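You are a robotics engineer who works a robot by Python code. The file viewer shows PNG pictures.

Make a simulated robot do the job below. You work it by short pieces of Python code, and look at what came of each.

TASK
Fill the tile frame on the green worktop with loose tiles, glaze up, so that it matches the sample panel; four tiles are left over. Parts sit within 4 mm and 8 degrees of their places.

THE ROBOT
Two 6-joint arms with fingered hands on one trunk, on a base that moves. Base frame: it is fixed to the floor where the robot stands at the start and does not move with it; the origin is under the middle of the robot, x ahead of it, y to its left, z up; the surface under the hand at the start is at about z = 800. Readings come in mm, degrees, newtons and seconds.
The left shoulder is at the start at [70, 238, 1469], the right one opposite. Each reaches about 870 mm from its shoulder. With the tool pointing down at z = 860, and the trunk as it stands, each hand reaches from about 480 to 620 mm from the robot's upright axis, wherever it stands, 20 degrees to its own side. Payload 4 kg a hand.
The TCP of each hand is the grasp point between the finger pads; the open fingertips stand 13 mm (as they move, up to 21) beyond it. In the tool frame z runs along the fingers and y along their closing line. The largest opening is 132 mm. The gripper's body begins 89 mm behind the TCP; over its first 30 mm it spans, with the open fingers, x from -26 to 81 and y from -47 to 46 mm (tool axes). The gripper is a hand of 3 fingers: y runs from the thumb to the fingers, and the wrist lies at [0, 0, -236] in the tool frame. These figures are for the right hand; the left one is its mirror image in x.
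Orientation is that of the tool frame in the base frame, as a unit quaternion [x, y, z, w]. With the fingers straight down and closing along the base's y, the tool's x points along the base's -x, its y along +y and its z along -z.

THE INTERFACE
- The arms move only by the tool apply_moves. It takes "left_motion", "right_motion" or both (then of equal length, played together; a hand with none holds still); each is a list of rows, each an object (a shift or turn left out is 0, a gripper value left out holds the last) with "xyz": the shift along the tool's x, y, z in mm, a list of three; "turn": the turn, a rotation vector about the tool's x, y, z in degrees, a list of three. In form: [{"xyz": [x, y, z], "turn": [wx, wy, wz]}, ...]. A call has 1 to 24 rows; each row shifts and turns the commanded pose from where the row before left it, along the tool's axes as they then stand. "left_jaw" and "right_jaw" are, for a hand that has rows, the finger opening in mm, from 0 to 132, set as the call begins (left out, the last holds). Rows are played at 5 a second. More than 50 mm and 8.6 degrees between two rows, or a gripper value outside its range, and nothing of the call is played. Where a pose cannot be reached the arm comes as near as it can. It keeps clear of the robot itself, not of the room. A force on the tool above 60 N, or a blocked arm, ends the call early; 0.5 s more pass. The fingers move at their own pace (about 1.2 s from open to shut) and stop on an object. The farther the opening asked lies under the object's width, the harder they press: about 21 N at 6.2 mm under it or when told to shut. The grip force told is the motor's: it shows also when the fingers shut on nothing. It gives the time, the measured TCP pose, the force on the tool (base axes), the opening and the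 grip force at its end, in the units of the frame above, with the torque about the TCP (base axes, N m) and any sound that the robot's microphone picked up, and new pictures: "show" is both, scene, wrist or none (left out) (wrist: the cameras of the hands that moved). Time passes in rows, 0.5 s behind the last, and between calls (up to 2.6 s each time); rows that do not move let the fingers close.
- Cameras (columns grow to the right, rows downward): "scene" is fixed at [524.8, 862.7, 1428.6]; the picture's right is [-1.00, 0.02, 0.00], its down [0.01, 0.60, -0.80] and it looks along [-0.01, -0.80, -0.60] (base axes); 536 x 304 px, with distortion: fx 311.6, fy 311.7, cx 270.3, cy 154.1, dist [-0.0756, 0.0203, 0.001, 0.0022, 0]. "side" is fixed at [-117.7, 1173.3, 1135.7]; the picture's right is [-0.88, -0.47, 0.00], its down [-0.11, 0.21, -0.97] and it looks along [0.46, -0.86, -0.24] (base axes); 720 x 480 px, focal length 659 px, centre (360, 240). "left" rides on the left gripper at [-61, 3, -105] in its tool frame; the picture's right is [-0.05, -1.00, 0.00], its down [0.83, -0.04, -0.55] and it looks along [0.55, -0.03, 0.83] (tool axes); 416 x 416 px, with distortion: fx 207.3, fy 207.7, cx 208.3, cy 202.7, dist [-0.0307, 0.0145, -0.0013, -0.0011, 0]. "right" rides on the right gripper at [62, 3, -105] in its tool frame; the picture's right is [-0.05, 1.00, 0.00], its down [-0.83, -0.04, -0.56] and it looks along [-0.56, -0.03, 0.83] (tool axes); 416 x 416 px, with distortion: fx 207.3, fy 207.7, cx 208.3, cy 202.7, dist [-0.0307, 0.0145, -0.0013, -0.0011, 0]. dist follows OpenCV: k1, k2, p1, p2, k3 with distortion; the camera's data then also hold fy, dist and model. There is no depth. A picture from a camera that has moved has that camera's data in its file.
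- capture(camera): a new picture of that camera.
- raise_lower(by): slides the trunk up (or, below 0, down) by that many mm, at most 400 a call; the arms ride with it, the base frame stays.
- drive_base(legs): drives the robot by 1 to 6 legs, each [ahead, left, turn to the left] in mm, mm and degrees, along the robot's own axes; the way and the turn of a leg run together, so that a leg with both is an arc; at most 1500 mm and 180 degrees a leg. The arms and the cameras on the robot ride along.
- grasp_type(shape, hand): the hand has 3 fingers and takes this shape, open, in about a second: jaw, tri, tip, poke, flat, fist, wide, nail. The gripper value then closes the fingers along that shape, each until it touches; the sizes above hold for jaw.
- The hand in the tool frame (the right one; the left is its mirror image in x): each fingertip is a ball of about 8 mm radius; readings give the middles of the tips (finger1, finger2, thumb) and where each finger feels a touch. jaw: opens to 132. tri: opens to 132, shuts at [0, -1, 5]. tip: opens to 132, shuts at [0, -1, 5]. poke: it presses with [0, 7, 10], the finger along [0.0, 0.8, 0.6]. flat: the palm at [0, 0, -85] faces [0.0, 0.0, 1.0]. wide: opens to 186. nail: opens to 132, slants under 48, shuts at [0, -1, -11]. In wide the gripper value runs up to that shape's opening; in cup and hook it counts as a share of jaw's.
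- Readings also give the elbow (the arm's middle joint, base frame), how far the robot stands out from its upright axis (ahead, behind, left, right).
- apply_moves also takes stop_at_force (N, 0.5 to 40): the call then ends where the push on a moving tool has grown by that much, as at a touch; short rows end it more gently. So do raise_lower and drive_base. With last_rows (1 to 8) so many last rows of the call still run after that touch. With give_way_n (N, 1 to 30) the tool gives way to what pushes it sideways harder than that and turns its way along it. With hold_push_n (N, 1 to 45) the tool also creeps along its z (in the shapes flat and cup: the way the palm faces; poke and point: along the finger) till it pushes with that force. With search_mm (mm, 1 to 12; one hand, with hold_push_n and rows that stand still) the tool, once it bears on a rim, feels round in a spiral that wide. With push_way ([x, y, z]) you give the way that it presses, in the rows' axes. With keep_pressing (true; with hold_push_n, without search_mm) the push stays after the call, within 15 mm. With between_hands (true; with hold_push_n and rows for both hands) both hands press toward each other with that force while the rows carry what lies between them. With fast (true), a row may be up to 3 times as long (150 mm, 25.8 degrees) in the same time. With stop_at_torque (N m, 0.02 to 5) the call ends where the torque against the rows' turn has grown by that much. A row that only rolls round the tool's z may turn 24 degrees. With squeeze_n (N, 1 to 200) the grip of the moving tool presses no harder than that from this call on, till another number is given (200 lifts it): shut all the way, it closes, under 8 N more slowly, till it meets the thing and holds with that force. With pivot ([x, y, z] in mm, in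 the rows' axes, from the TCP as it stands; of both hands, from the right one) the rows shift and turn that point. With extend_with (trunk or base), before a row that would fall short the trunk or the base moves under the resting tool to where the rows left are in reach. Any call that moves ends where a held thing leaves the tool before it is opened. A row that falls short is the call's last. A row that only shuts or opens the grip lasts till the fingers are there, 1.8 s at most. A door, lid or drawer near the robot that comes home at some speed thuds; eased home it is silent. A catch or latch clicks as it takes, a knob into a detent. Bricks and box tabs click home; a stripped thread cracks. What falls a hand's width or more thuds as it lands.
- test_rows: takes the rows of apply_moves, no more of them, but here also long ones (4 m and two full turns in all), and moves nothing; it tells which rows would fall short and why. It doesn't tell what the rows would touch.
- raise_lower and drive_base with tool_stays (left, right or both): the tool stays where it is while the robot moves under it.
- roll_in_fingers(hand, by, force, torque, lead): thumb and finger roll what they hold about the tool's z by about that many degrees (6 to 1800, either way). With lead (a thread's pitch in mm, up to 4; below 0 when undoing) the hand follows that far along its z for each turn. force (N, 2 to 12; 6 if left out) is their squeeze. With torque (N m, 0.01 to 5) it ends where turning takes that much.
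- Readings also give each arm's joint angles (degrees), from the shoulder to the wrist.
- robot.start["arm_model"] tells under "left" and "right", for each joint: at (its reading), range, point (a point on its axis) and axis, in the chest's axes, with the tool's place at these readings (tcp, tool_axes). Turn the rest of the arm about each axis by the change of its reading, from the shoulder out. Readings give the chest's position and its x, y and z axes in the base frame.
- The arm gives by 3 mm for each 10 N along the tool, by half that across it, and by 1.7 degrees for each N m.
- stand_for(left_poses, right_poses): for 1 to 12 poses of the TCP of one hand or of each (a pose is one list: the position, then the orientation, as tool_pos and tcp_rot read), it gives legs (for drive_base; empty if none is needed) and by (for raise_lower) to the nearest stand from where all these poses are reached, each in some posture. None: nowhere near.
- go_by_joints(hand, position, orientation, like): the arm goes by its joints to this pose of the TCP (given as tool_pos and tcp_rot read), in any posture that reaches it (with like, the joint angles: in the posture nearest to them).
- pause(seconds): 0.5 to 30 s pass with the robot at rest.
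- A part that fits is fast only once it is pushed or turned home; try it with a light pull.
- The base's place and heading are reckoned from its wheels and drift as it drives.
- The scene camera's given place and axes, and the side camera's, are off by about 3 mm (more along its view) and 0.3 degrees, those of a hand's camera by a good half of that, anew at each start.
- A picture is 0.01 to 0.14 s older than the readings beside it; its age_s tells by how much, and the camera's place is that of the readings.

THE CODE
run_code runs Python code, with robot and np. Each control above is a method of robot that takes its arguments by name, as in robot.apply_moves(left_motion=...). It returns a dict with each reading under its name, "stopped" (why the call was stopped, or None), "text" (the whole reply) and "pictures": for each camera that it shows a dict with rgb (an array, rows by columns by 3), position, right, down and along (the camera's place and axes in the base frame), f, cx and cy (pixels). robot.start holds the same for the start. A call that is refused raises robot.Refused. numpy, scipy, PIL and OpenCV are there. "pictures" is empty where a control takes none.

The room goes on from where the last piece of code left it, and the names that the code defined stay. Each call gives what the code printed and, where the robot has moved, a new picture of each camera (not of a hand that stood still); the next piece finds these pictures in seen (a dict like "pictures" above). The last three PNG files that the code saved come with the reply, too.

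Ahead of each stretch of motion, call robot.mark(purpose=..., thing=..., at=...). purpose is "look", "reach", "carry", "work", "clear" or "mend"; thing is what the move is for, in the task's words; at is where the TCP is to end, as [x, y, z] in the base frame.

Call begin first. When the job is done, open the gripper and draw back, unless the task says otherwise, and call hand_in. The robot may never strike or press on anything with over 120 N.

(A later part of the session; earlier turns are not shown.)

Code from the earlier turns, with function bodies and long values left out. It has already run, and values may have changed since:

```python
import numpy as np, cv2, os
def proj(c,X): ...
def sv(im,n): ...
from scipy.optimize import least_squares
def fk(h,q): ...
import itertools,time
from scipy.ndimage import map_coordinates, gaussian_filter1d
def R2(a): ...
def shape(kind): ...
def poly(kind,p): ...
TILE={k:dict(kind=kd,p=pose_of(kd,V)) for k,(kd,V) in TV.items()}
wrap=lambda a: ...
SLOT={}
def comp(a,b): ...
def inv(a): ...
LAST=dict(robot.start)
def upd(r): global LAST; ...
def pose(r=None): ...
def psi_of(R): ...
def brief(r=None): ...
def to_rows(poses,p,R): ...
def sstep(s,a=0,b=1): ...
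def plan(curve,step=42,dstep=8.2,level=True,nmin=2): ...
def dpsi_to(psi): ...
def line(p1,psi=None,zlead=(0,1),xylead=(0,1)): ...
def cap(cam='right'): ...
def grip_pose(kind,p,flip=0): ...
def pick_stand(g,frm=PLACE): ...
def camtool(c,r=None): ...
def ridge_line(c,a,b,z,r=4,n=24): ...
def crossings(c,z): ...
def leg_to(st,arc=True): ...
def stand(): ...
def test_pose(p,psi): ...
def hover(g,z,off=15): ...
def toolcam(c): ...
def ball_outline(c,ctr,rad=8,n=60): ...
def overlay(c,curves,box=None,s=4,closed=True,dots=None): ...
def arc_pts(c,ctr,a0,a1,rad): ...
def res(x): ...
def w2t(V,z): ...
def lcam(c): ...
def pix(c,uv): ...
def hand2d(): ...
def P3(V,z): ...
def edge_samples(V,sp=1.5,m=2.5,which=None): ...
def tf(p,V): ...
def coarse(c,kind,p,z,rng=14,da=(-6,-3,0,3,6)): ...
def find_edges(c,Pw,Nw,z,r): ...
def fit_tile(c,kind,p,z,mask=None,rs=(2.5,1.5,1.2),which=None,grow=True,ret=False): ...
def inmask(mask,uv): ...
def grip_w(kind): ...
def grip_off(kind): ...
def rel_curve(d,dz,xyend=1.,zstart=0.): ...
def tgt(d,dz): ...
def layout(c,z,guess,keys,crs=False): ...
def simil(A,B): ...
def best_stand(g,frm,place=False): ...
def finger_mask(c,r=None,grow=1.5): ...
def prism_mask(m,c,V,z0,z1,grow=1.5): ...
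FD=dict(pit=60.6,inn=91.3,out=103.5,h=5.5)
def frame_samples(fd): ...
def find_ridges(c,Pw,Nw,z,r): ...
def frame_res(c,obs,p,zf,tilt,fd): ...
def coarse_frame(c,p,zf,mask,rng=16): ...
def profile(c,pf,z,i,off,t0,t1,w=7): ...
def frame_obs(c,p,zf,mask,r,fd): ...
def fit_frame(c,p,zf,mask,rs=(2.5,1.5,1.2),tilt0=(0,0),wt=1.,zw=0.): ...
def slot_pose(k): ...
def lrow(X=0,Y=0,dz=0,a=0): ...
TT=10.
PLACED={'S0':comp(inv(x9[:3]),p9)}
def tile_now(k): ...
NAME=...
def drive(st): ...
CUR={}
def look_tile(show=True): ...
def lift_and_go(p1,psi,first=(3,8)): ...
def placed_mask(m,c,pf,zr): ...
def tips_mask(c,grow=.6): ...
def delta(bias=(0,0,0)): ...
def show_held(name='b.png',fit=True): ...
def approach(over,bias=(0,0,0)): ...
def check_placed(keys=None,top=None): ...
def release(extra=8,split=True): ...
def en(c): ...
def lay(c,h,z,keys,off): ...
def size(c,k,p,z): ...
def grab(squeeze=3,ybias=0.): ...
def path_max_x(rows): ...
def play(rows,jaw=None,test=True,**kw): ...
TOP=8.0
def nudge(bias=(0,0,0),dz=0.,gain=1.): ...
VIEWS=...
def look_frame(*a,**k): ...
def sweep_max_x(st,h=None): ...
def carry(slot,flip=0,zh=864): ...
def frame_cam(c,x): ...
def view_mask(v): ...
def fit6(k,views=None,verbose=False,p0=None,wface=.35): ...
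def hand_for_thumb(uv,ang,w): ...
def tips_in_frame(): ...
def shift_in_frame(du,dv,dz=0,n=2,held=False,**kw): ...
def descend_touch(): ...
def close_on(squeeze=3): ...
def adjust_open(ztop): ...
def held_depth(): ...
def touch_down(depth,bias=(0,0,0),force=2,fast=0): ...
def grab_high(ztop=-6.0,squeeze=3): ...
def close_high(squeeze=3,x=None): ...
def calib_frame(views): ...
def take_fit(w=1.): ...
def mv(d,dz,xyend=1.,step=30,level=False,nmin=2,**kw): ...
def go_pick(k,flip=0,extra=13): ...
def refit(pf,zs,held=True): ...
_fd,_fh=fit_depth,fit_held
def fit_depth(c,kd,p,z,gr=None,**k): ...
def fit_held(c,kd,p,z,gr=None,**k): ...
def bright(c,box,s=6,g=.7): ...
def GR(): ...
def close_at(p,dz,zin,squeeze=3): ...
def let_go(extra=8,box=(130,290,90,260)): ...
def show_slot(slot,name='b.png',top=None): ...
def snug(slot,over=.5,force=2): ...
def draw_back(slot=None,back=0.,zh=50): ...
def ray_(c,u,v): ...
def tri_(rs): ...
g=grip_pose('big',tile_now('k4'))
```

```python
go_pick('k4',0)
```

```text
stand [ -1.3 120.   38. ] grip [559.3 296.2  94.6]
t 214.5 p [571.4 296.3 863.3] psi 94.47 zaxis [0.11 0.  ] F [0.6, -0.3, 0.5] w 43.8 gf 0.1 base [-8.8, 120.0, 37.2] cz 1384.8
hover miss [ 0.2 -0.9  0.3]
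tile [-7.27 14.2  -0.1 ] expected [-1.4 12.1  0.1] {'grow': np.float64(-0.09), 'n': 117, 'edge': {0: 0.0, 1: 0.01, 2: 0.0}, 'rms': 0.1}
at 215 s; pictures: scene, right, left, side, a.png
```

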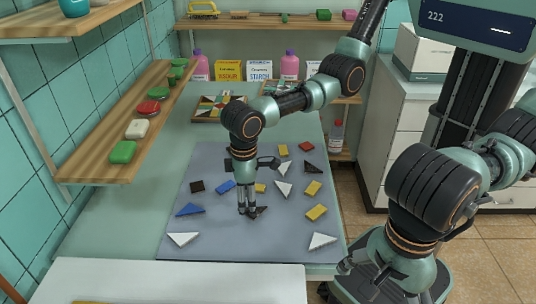

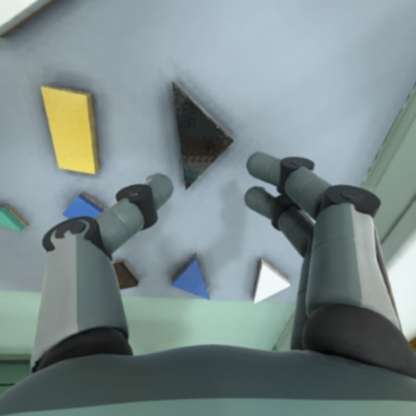

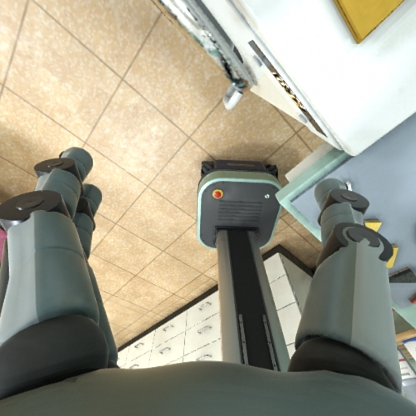

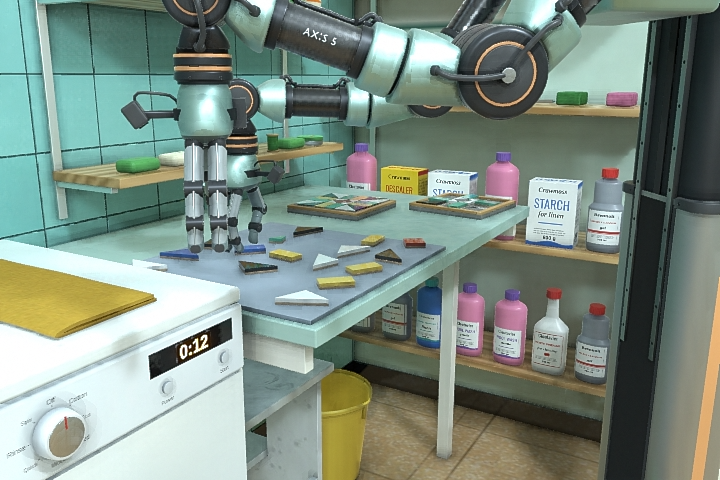

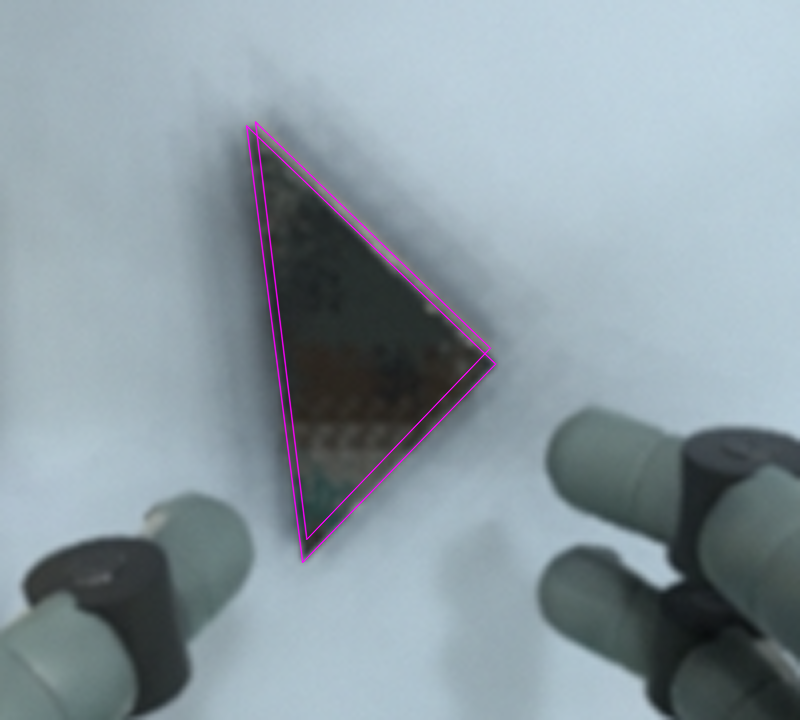

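```python
grab_high(-4.5); print(LAST.get('right_touch'))
```

```text
hover depth -42.7 -44.0
t 215.9 p [558.2 289.7 825. ] psi 94.47 zaxis [0.11 0.  ] F [1.3, -0.4, 0.7] w 43.8 gf 0.2 base [-8.8, 120.0, 37.2] cz 1384.8
open [-2.26 -0.4  -0.15 -6.83] {0: (52, -0.0), 1: (50, 0.0), 2: (71, 0.01)}
None
at 216 s; pictures: scene, right, side, c.png
```

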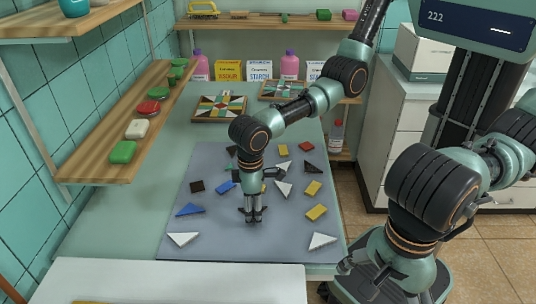

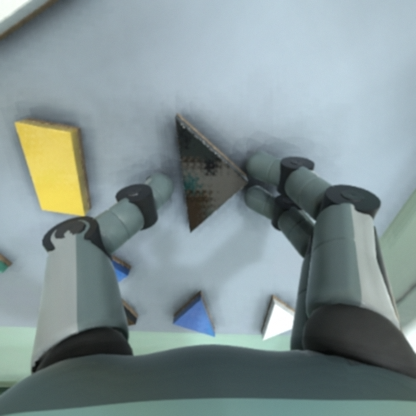

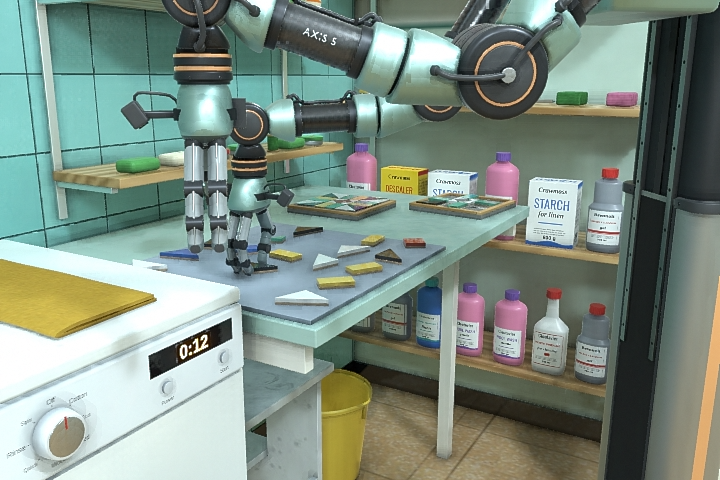

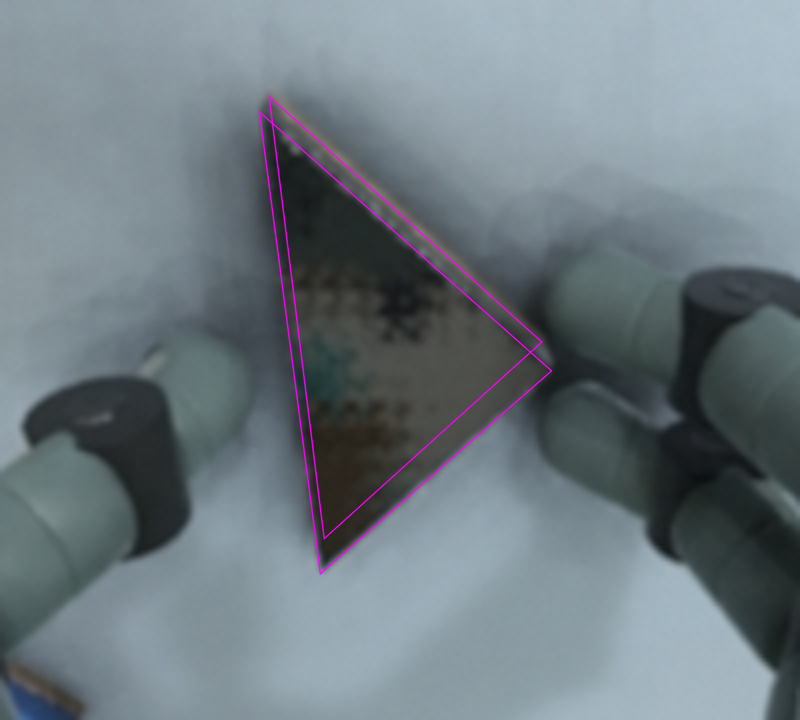

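```python
def depth_by(k,c,z0):
    kd=TILE[k]['kind']; p0=comp(inv(hand2d()),tile_now(k)); p=coarse(c,kd,p0,z0); o=_fd(c,kd,p,z0,rs=(2.5,1.5,1)); print(k,o[0].round(2),o[1]); return o[0]
depth_by('y2',CUR['c_open'],-5)
sv(bright(CUR['c_open'],(150,280,110,250)),'b.png')
```

```text
y2 [-92.07  11.32 -14.06  -5.24] {0: (23, 0.07), 1: (53, -0.1), 2: (24, 0.11), 3: (53, -0.01)}
at 216 s; pictures: b.png
```

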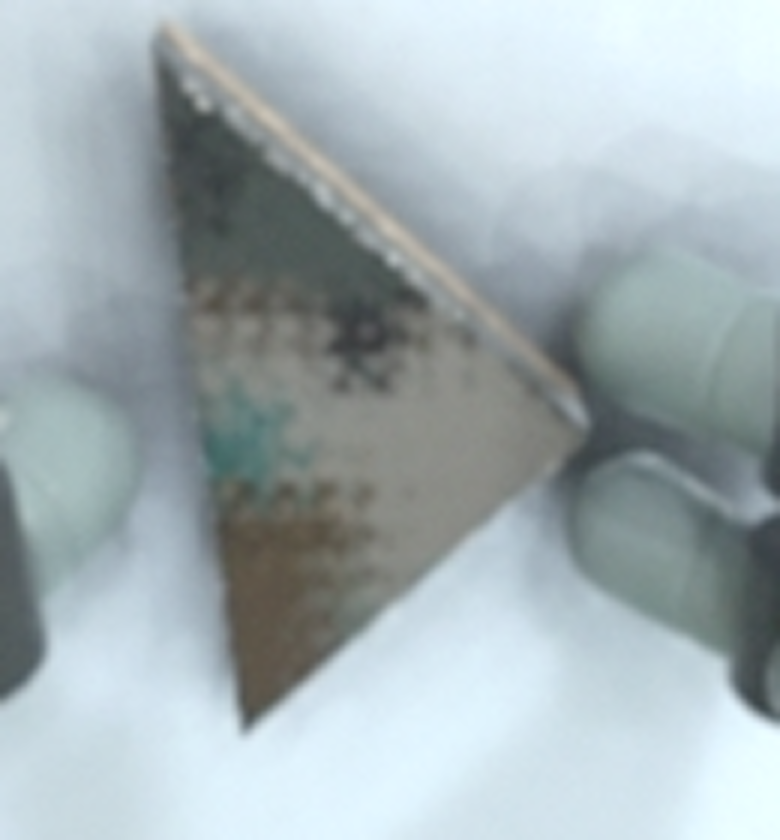

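```python
def fit_sil(c,kd,p,z,m=None,gr=0.,grb=.1,free=False,rs=(1.6,1.0,.8),wb=.7,ret=False,TTb=None):
    """pose from silhouettes: top edges that face away from the camera, bottom edges of sides that face it"""
    TTb=TT if TTb is None else TTb
    P,N,I=edge_samples(shape(kd),.8,2.); x=np.r_[p[:3],z].astype(float); cp=c['position']; m=tips_mask(c) if m is None else m
    for r in rs:
        Nw=N@R2(x[2]).T; Pw=tf(x[:3],P); fc=((cp[:2]-Pw)*Nw).sum(1)>0; g=np.where(fc,grb,gr); Pw=Pw+g[:,None]*Nw; dz=np.where(fc,-TTb,0.)
        d,gq,ok,_=find_edges(c,Pw,Nw,x[3]+dz,r); ok&=~inmask(m,proj(c,np.c_[Pw,x[3]+dz]))&(gq>6)
        Q=np.c_[Pw+d[:,None]*Nw,x[3]+dz]; rr=(Q-cp)[ok]; w=(np.where(fc,wb,1)*np.sqrt(np.minimum(gq,30)/30))[ok]
        def f(y):
            zz=(y[3] if free else z)+dz[ok]; return np.r_[w*((((cp+rr*((zz-cp[2])/rr[:,2])[:,None])[:,:2]-tf(y[:3],P[ok]))*(N[ok]@R2(y[2]).T)).sum(1)-g[ok]),1e-3*(y[3]-z)]
        s=least_squares(f,x,loss='cauchy',f_scale=.2); x=s.x
    e=s.fun[:-1]/w; info={int(i):(int((I[ok]==i).sum()),round(float(np.median(e[I[ok]==i])),2),round(float(np.std(e[I[ok]==i])),2)) for i in np.unique(I[ok])}
    return (x,info,proj(c,Q[ok])) if ret else (x,info)
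c=CUR['c_open']
print('k4 open',fit_sil(c,'big',(-2.2,.6,-.1),-5.3,m=finger_mask(c,grow=.5)),fit_sil(c,'big',(-2.2,.6,-.1),-5.3,m=finger_mask(c,grow=.5),free=True))
for v in VIEWS:
    if v[3] is not None and v[3][0]=='big':
        mm=view_mask((v[0],v[1],v[2],None,[])) 
        for fr in (False,True):
            o=fit_sil(v[0],'big',v[3][1],v[3][2],m=mm,free=fr); print(v[3][1].round(2),o[0].round(2),o[1])
```

```text
k4 open (array([-1.97462957,  1.10132109, -0.21994906, -5.3       ]), {0: (63, -0.18, 0.18), 1: (64, -0.21, 0.1), 2: (85, -0.19, 0.22)}) (array([-2.40868169, -1.8879246 , -0.16967432, -9.08278652]), {0: (62, -0.0, 0.14), 1: (58, 0.02, 0.18), 2: (84, -0.01, 0.22)})
[-2.29  0.63 -0.4 ] [-2.21  1.23 -0.12 -3.5 ] {0: (46, -0.16, 0.12), 1: (48, -0.3, 0.08), 2: (70, -0.1, 0.1)}
[-2.29  0.63 -0.4 ] [-2.3   0.51 -0.11 -4.66] {0: (46, 0.0, 0.11), 1: (48, 0.01, 0.08), 2: (70, 0.0, 0.1)}
[-2.34  0.98 -0.11] [-2.56  1.31  0.07 -3.5 ] {0: (42, -0.09, 0.22), 1: (49, -0.0, 0.08), 2: (57, -0.2, 0.29)}
[-2.34  0.98 -0.11] [-2.5   0.94  0.22 -4.37] {0: (42, -0.0, 0.23), 1: (49, 0.0, 0.1), 2: (55, 0.0, 0.32)}
[-2.34  0.98 -0.11] [-2.8   1.3   0.13 -3.5 ] {0: (44, -0.08, 0.28), 1: (49, -0.08, 0.11), 2: (52, -0.14, 0.29)}
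[-2.34  0.98 -0.11] [-2.7   0.94  0.67 -4.74] {0: (42, -0.0, 0.15), 1: (49, -0.01, 0.15), 2: (61, 0.02, 0.3)}
at 216 s; pictures: none, as the robot has not moved
```

```python
_fh2=fit_held
def fit_held(c,kd,p,z,**k):
    if kd!='big': return _fh2(c,kd,p,z,**k)
    blk=CUR['k'][0]=='k'; x,info,dots=fit_sil(c,kd,p,z,gr=-.15 if blk else 0.,grb=-.05,rs=k.get('rs',(1.6,1.0,.8)),ret=True); return x[:3],info,dots
def close_at(p,dz,zin,squeeze=3):
    kd=CUR['kd']; d=grip_pose(kd,p); assert abs(dz)<3.5 and np.hypot(*d[:2])<5,(d,dz)
    r=play([lrow(d[0],d[1],dz,d[2])]+[lrow()]*3,jaw=0,squeeze_n=squeeze,test=False); brief(); print(r['right_fingertips'],r.get('right_touch'),r.get('right_mean force'))
    c=lcam(cap()); p,_,_=fit_held(c,kd,comp(inv(d),p),zin,rs=(2,1.2))
    CUR.update(c_shut=c,inh=p.copy(),zin=zin,c=c); show_held(); CUR['inh']=CUR['inh_fit'].copy()
close_at(np.array([-2.0,1.1,-.2]),-1.2,-4.1); xx=depth_by('y2',CUR['c_shut'],-4.1)
```

```text
t 217.0 p [555.9 289.5 824.1] psi 94.01 zaxis [0. 0.] F [0.8, -1.0, 0.5] w 29.7 gf 2.9 base [-8.8, 120.0, 37.2] cz 1384.7
[[12.6, 20.8, 4.7], [-12.2, 22.3, 4.5], [-0.7, -24.6, 4.7]] [[6.9, 16.7, 5.4], [-7.0, 16.6, 4.9], [0.0, -17.6, 4.1]] [0.07, 0.13, 0.3]
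held fit [-3.62  0.1   0.92] {0: (53, 0.0, 0.1), 1: (48, 0.01, 0.08), 2: (73, -0.01, 0.23)}
y2 [-91.91   9.15 -13.58  -4.12] {0: (20, 0.11), 1: (51, -0.1), 2: (24, 0.0), 3: (53, -0.0)}
at 217 s; pictures: scene, right, side, b.png
```

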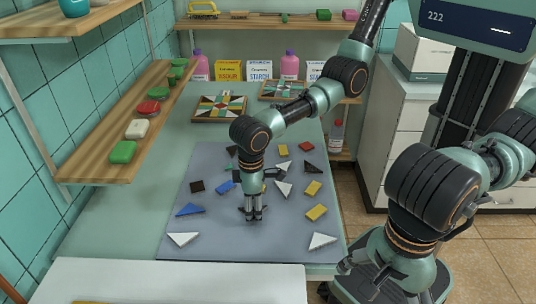

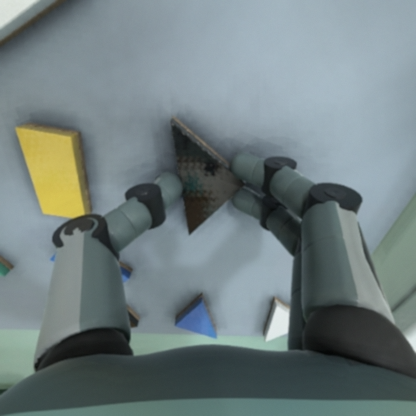

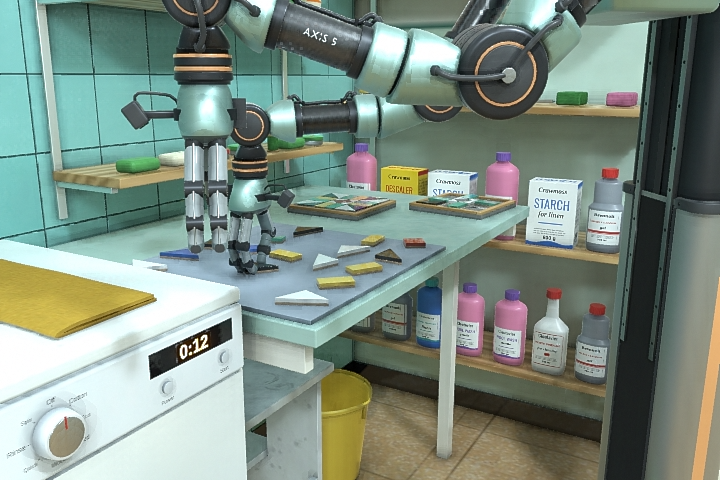

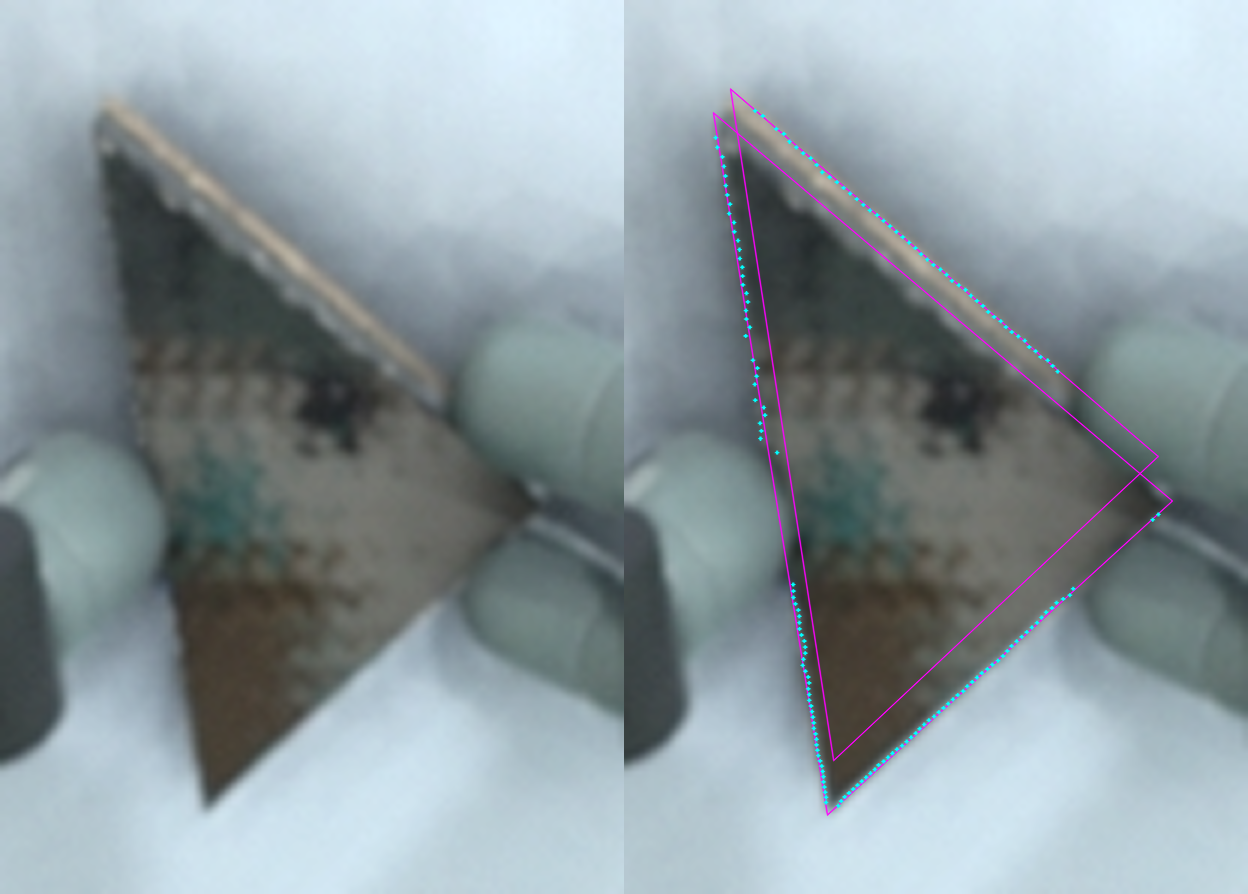

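```python
carry('K3',0)
```

```text
stand [-1.4 20.   8. ] goal [ 507.9 -513.4   35.3] arm first True
t 221.1 p [ 714.  -102.3  864.5] psi 64.46 zaxis [-0.05 -0.22] F [-0.1, 0.2, 0.2] w 29.7 gf 2.5 base [-8.8, 120.0, 37.2] cz 1385.2
[[7.2, 15.5, 4.8], [-7.5, 17.1, 4.7], [0.2, -16.8, 5.0]]
t 223.6 p [ 515.8 -521.2  864.1] psi 35.64 zaxis [0.15 0.05] F [-0.5, -0.7, -0.8] w 29.7 gf 3.1 base [-3.8, 18.3, 8.4] cz 1384.4
coarse shift [-3.  4.  0.]
frame [-26.34 102.58 -44.03 -49.18  -0.04   0.01] [(20, 0.09), (32, 0.08), (49, 0.1)] rib z 814.9
held [-3.34  0.34  1.19] {'grow': np.float64(-0.59), 'n': 92, 'edge': {0: 0.0, 1: -0.02, 2: 0.0}, 'rms': 0.1} was [-3.62  0.1   0.92] | off goal [16.99 -7.07 -0.05] bottom over ribs 35.1
held fit [-2.96  0.38  1.27] {0: (33, -0.35, 0.32), 1: (47, -0.07, 0.09), 2: (75, -0.09, 0.08)}
at 224 s; pictures: scene, right, left, side, a.png, b.png
```

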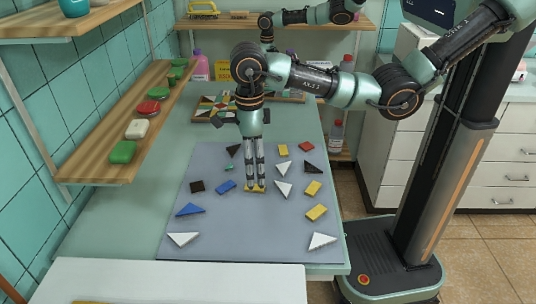

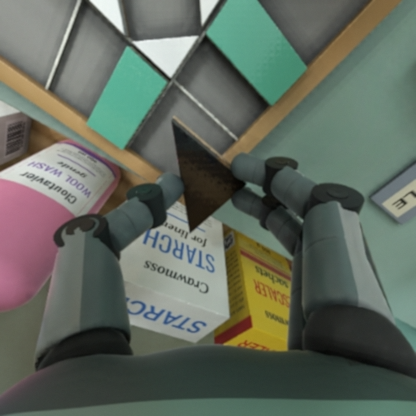

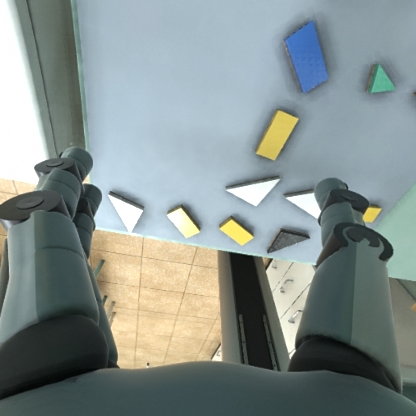

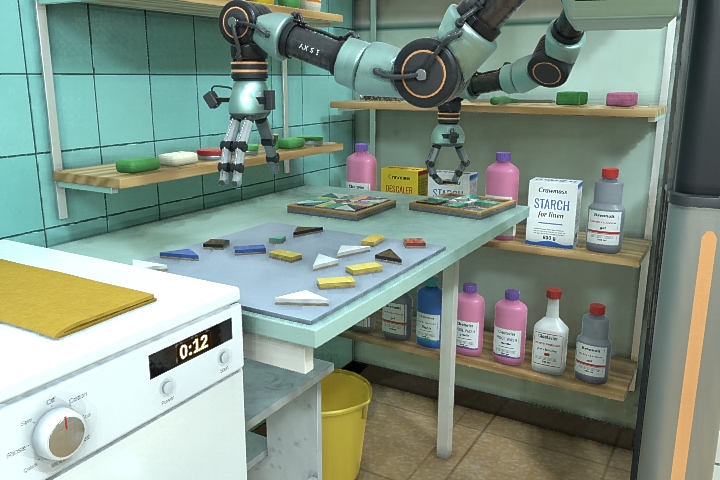

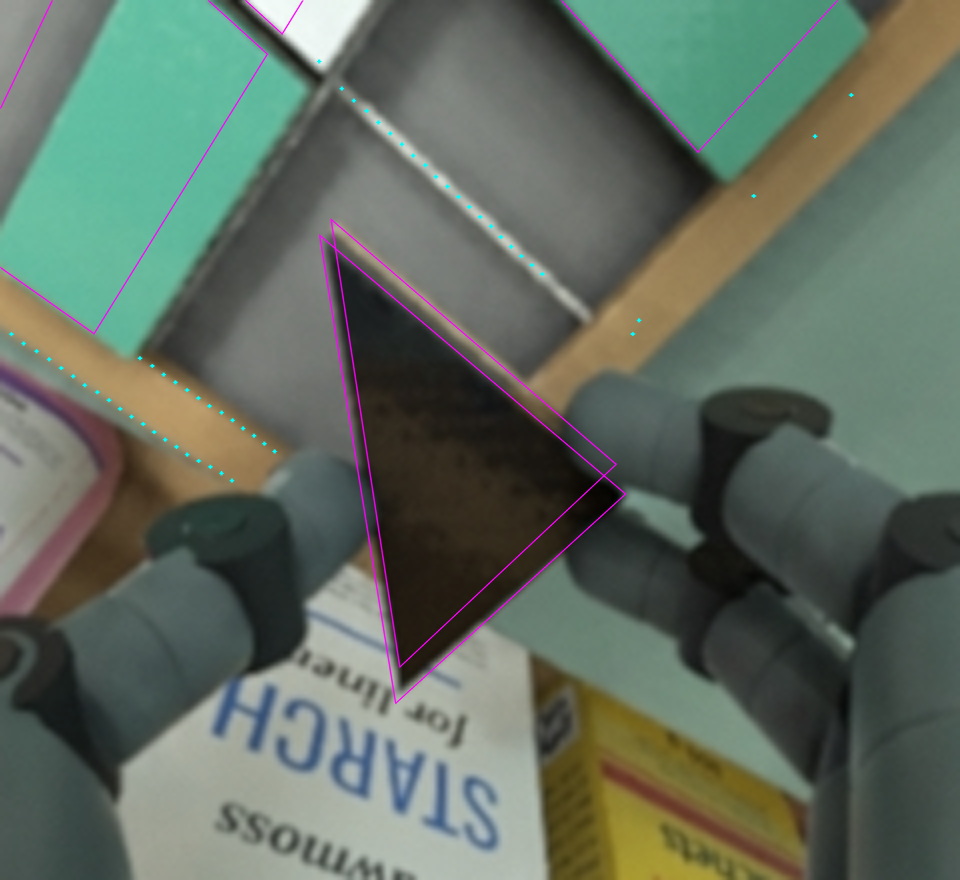

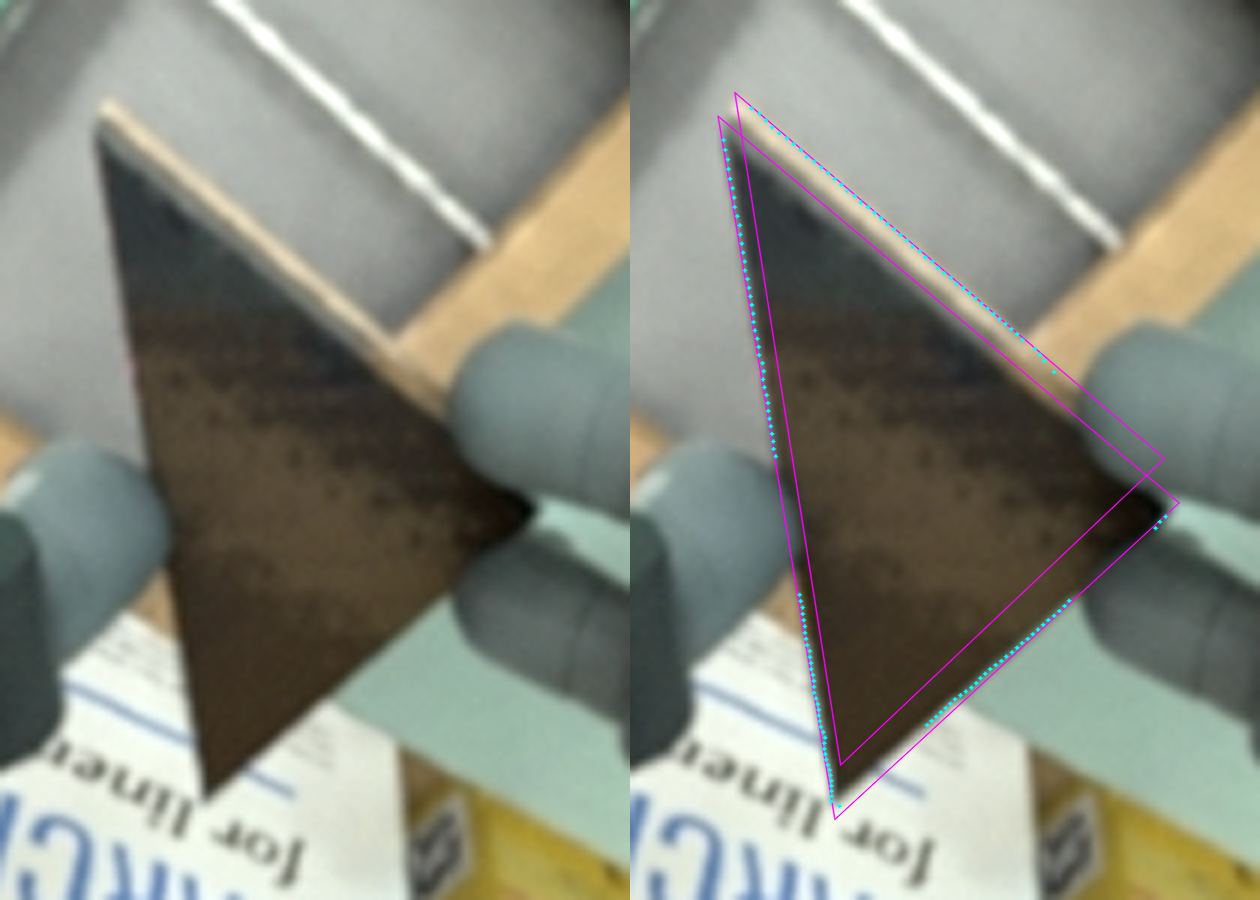

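```python
def coarse_frame(c,p,zf,mask,rng=16):
    P,N,Z,T=frame_samples(FD); i=T==0; P=P[i]; best=(-1e9,None); sh=np.array(list(itertools.product(np.arange(-rng,rng+.1,1.),repeat=2)))
    rgb=cv2.GaussianBlur(c['rgb'].astype(np.float32),(0,0),.7); g0=rgb.mean(-1); gimg=cv2.GaussianBlur(g0,(0,0),.7)-cv2.GaussianBlur(g0,(0,0),3.5); gimg[mask>0]=0; gimg=np.clip(gimg,-10,15)
    if PLACED:
        keep=np.ones(len(P),bool)
    wood=np.clip((rgb[...,0]-rgb[...,2])/(g0+20),-.05,.35)*60; wood[mask>0]=np.nan
    ok=(mask==0).astype(np.float32); t=np.arange(-88,89,4.)
    RP=np.vstack([np.c_[np.full(len(t),FD['out']),t]@R2(90*j).T for j in range(4)]); RN=np.vstack([np.tile(R2(90*j)[:,0],(len(t),1)) for j in range(4)])
    E=[]
    for k,q in PLACED.items():
        if k[0]=='K': continue
        a,b,_=edge_samples(shape(SLOT[k][0]),3); E.append(np.c_[tf(q,a),b@R2(q[2]).T])
    E=np.vstack(E); cp=c['position']
    def samp(img,X):
        uv=proj(c,X); vis=((X-cp)@c['along']>30)&(np.linalg.norm((X-cp),axis=-1)*.55<(X-cp)@c['along']); o=map_coordinates(img,[uv[...,1],uv[...,0]],order=0,cval=np.nan); return np.where(vis,o,np.nan)
    ch=[np.where(mask>0,np.nan,rgb[...,j]) for j in range(3)]
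    for a in (-3,-2,-1,0,1,2,3):
        q=np.array(p)+[0,0,a]; W=lambda Q,z:P3(tf(q,Q)[None]+sh[:,None],z)
        sc=.5*np.nansum(samp(gimg,W(P,zf)),1)
        sc+=np.nansum(samp(wood,W(RP-1.3*RN,zf+FD['h']))-samp(wood,W(RP+1.3*RN,zf+FD['h'])),1)
        Xi,Xo=W(E[:,:2]-1.1*E[:,2:],zf+TOP),W(E[:,:2]+1.1*E[:,2:],zf+TOP)
        sc+=np.nansum(np.clip(sum(samp(k_,Xi)-samp(k_,Xo) for k_ in ch)/3,-30,50),1)*.3
        if sc.max()>best[0]: best=(sc.max(),q+[*sh[sc.argmax()],0])
    return best[1]
VIEWS.pop(); FR=np.array([444.7,-457.1,-9.]); look_frame(True)
def fit_tilt(c,kd,p,z,gr=-.15,grb=-.05,m=None,rs=(1.6,1.1,.9),wz=.15,wt=.05):
    P,N,I=edge_samples(shape(kd),.8,2.); x=np.r_[p[:3],z,0,0].astype(float); cp=c['position']; m=tips_mask(c) if m is None else m
    for r in rs:
        Nw=N@R2(x[2]).T; Pw=tf(x[:3],P); fc=((cp[:2]-Pw)*Nw).sum(1)>0; g=np.where(fc,grb,gr); Pw=Pw+g[:,None]*Nw; dz=np.where(fc,-TT,0.)
        t=np.tan(np.radians(x[4:6])); Pw=Pw-dz[:,None]*t; zz=x[3]+dz+(Pw-x[:2])@t
        d,gq,ok,_=find_edges(c,Pw,Nw,zz,r); ok&=~inmask(m,proj(c,np.c_[Pw,zz]))&(gq>6)
        rr=(np.c_[Pw+d[:,None]*Nw,zz]-cp)[ok]; w=np.sqrt(np.minimum(gq,30)/30)[ok]
        def f(y):
            t=np.tan(np.radians(y[4:6])); n=np.r_[-t,1]; s=((np.r_[y[:2],y[3]]-cp)@n+dz[ok])/(rr@n); Q=(cp+rr*s[:,None])[:,:2]+dz[ok,None]*t
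            return np.r_[w*(((Q-tf(y[:3],P[ok]))*(N[ok]@R2(y[2]).T)).sum(1)-g[ok]),wz*(y[3]-z),wt*y[4:6]]
        s=least_squares(f,x,loss='cauchy',f_scale=.2); x=s.x
    e=s.fun[:-3]/w; return x.round(2),{int(i):(int((I[ok]==i).sum()),round(float(np.median(e[I[ok]==i])),2),round(float(np.std(e[I[ok]==i])),2)) for i in np.unique(I[ok])}
for nm in ('c_shut','c_air','c'): print(nm,fit_tilt(CUR[nm],'big',CUR['inh'],-4.1))
```

```text
coarse shift [0. 4. 0.]
frame [-20.97  97.41 -44.08 -49.21   0.01   0.12] [(41, 0.03), (32, 0.07), (84, 0.1)] rib z 814.9
held [-3.35  0.35  1.19] {'grow': np.float64(-0.59), 'n': 92, 'edge': {0: -0.03, 1: -0.0, 2: -0.01}, 'rms': 0.1} was [-3.62  0.1   0.92] | off goal [ 9.59 -7.    0.  ] bottom over ribs 35.1
c_shut (array([-3.97, -2.32,  0.77, -6.51, -0.72,  0.81]), {0: (53, 0.0, 0.1), 1: (50, -0.0, 0.12), 2: (70, 0.0, 0.21)})
c_air (array([-3.4 , -2.44,  0.53, -6.91, -0.69,  3.49]), {0: (52, -0.0, 0.06), 1: (50, -0.0, 0.17), 2: (75, -0.0, 0.11)})
c (array([-3.52, -3.01,  0.69, -7.68,  0.6 ,  3.1 ]), {0: (51, 0.0, 0.06), 1: (46, -0.0, 0.09), 2: (76, 0.0, 0.08)})
at 224 s; pictures: a.png
```

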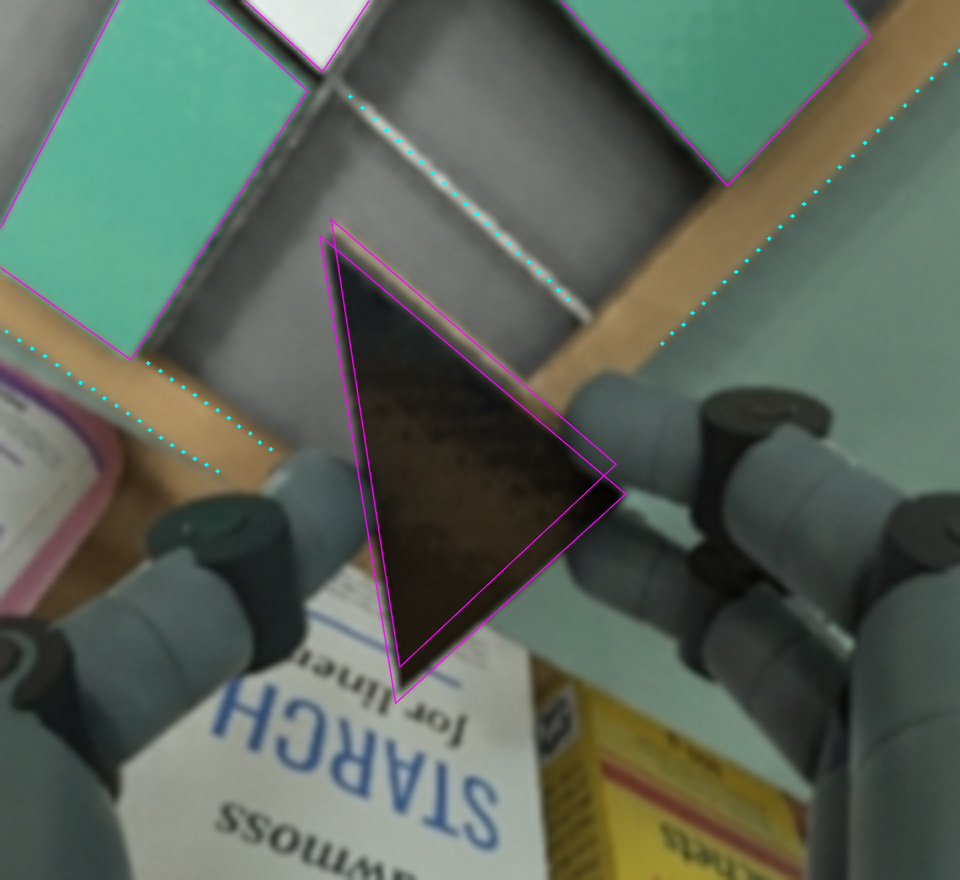

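```python
for gr,grb in ((-.15,-.05),(-.3,-.2),(-.4,-.3)):
    for nm in ('c_open','c_shut','c_air','c'): print(gr,nm,fit_tilt(CUR[nm],'big',CUR['inh'] if nm!='c_open' else (-2,1,0),-4.1 if nm!='c_open' else -5.3,gr=gr,grb=grb,wz=.05,m=finger_mask(CUR[nm],grow=.5) if nm=='c_open' else None)[0])
```

```text
-0.15 c_open [-2.26 -1.24 -0.33 -7.52 -0.74  1.09]
-0.15 c_shut [-3.99 -2.36  0.79 -6.6  -0.55  0.69]
-0.15 c_air [-3.41 -2.44  0.53 -6.92 -0.66  3.46]
-0.15 c [-3.53 -3.02  0.71 -7.71  0.65  3.06]
-0.3 c_open [-2.26 -0.7  -0.29 -6.55 -0.65  1.03]
-0.3 c_shut [-3.96 -1.8   0.78 -5.57 -0.59  0.73]
-0.3 c_air [-3.38 -1.92  0.53 -5.95 -0.62  3.51]
-0.3 c [-3.49 -2.42  0.68 -6.62  0.39  3.13]
-0.4 c_open [-2.28 -0.37 -0.27 -5.97 -0.47  0.84]
-0.4 c_shut [-3.95 -1.45  0.8  -4.93 -0.53  0.67]
-0.4 c_air [-3.36 -1.55  0.52 -5.27 -0.69  3.51]
-0.4 c [-3.5  -2.11  0.72 -6.08  0.71  2.96]
at 224 s; pictures: none, as the robot has not moved
```

```python
def find_edges2(c,Pw,Nw,z,r,fc):
    d,gq,ok,col=find_edges(c,Pw,Nw,z,r); s=np.arange(-r-.5,r+.51,.1)[5:-5]
    g=gaussian_filter1d(col,2.5,axis=1,order=1,mode='nearest')[:,5:-5]*10; b=-(g[...,0]*1.3+g[...,1]*.4-g[...,2]*.3)
    k=b.argmax(1); okb=(k>0)&(k<len(s)-1)
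    return np.where(fc,s[k],d),np.where(fc,b.max(1),gq),np.where(fc,okb,ok)
def fit_tilt(c,kd,p,z,gr=-.15,grb=-.05,m=None,rs=(1.6,1.1,.9),wz=.15,wt=.05,ret=False):
    P,N,I=edge_samples(shape(kd),.8,2.); x=np.r_[p[:3],z,0,0].astype(float); cp=c['position']; m=tips_mask(c) if m is None else m
    for r in rs:
        Nw=N@R2(x[2]).T; Pw=tf(x[:3],P); fc=((cp[:2]-Pw)*Nw).sum(1)>0; g=np.where(fc,grb,gr); Pw=Pw+g[:,None]*Nw; dz=np.where(fc,-TT,0.)
        t=np.tan(np.radians(x[4:6])); Pw=Pw-dz[:,None]*t; zz=x[3]+dz+(Pw-x[:2])@t
        d,gq,ok=find_edges2(c,Pw,Nw,zz,r,fc); ok&=~inmask(m,proj(c,np.c_[Pw,zz]))&(gq>6)
        rr=(np.c_[Pw+d[:,None]*Nw,zz]-cp)[ok]; w=np.sqrt(np.minimum(abs(gq),30)/30)[ok]
        def f(y):
            t=np.tan(np.radians(y[4:6])); n=np.r_[-t,1]; s=((np.r_[y[:2],y[3]]-cp)@n+dz[ok])/(rr@n); Q=(cp+rr*s[:,None])[:,:2]+dz[ok,None]*t
            return w*(((Q-tf(y[:3],P[ok]))*(N[ok]@R2(y[2]).T)).sum(1)-g[ok])
        def ff(y):
            e=f(y); return np.r_[np.sign(e)*.2*np.sqrt(np.log1p((e/.2)**2)),wz*(y[3]-z),wt*y[4:6]]
        s=least_squares(ff,x); x=s.x
    e=f(x)/w; info={int(i):(int((I[ok]==i).sum()),round(float(np.median(e[I[ok]==i])),2),round(float(np.std(e[I[ok]==i])),2)) for i in np.unique(I[ok])}
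    return (x.round(2),info,proj(c,cp+rr)) if ret else (x.round(2),info)
for gr,grb in ((-.15,-.05),):
    for nm in ('c_open','c_shut','c_air','c'): print(gr,nm,*fit_tilt(CUR[nm],'big',CUR['inh'] if nm!='c_open' else (-2,1,0),-4.1 if nm!='c_open' else -5.3,gr=gr,grb=grb,wz=.05,m=finger_mask(CUR[nm],grow=.5) if nm=='c_open' else None))
```

```text
-0.15 c_open [-1.88  0.99 -0.29 -5.05 -0.32  0.95] {0: (51, 0.0, 0.14), 1: (47, 0.0, 0.11), 2: (75, -0.0, 0.26)}
-0.15 c_shut [-3.54  0.06  0.82 -3.95 -0.29  0.61] {0: (52, 0.0, 0.1), 1: (50, -0.0, 0.09), 2: (71, 0.0, 0.22)}
-0.15 c_air [-2.9   0.17  0.52 -3.97 -0.71  3.57] {0: (51, 0.0, 0.05), 1: (48, 0.0, 0.19), 2: (76, 0.0, 0.1)}
-0.15 c [-2.91 -0.1   0.6  -4.23 -0.38  3.6 ] {0: (52, -0.0, 0.07), 1: (43, -0.0, 0.06), 2: (77, 0.0, 0.08)}
at 224 s; pictures: none, as the robot has not moved
```

```python
_show_held,_take_fit=show_held,take_fit
def show_held(name='b.png'):
    if CUR['kd']!='big': return _show_held(name)
    c=CUR['c']; blk=CUR['k'][0]=='k'; x,info,dots=fit_tilt(c,'big',CUR.get('inh_top',CUR['inh']),CUR['zin'],gr=-.15 if blk else 0.,wz=.3,wt=.08,ret=True)
    t=np.tan(np.radians(x[4:6]-[-.3,.6])); p=np.r_[x[:2]+TT*t,x[2]]; CUR['inh_fit']=p; CUR['inh_top']=x[:3]; print('held',x,info,'-> foot',p.round(2))
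    if 'goal' in CUR and 'x' in CUR: print('foot off goal',(comp(inv(CUR['x'][:3]),p)-CUR['goal']).round(2))
    V=poly('big',x[:3]); t=np.tan(np.radians(x[4:6])); zt=x[3]+(V-x[:2])@t; cur=[proj(c,np.c_[V,zt]),proj(c,np.c_[V+TT*t,zt-TT])]
    uv=np.vstack(cur); lo=(uv.min(0)-14).astype(int); hi=(uv.max(0)+14).astype(int); s=6
    c_=dict(c); sub=c['rgb'][lo[1]:hi[1],lo[0]:hi[0]]; top=np.percentile(sub,98); c_['rgb']=np.clip((c['rgb'].astype(float)/top)**.8*250,0,255).astype(np.uint8)
    b=(lo[0],hi[0],lo[1],hi[1]); sv(np.hstack([overlay(c_,[],b,s),overlay(c_,cur,b,s,dots=dots)]),name)
def take_fit(w=1.):
    if CUR['kd']!='big': return _take_fit(w)
    CUR['inh']=CUR['inh']+w*(CUR['inh_fit']-CUR['inh'])
for i in range(1,4): SLOT[f'K{i}']=('big',np.r_[R2(90*i)@np.array([50.63,70.77]),wrap(135+90*i)])
CUR['goal']=SLOT['K3'][1].copy()
show_held(); take_fit(); approach(8)
```

```text
held [-2.92 -0.11  0.62 -4.27 -0.28  3.5 ] {0: (52, -0.0, 0.07), 1: (43, -0.0, 0.06), 2: (77, 0.0, 0.08)} -> foot [-2.92  0.4   0.62]
foot off goal [ 9.69 -6.5  -0.3 ]
t 224.7 p [ 507.9 -511.4  838.1] psi 35.64 zaxis [0.05 0.1 ] F [-0.1, -1.5, -0.5] w 29.7 gf 2.6 base [-3.8, 18.4, 8.4] cz 1384.3
frame [-18.94  84.24 -44.17 -22.05  -0.06   0.17] [(31, 0.05), (38, 0.11), (82, 0.11)] rib z 816.0
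held [-2.9   1.57  1.03] {'grow': np.float64(-0.1), 'n': 80, 'edge': {0: -0.06, 1: 0.0, 2: 0.03}, 'rms': 0.12} was [-2.92  0.4   0.62] | off goal [-0.86  1.65 -0.21] bottom over ribs 8.0
held [-3.05 -0.32  0.62 -4.71  0.43  2.85] {0: (50, -0.0, 0.17), 1: (49, -0.0, 0.04), 2: (74, -0.0, 0.32)} -> foot [-2.92  0.07  0.62]
foot off goal [-0.64  1.42 -0.21]
at 225 s; pictures: scene, right, side, a.png, b.png
```

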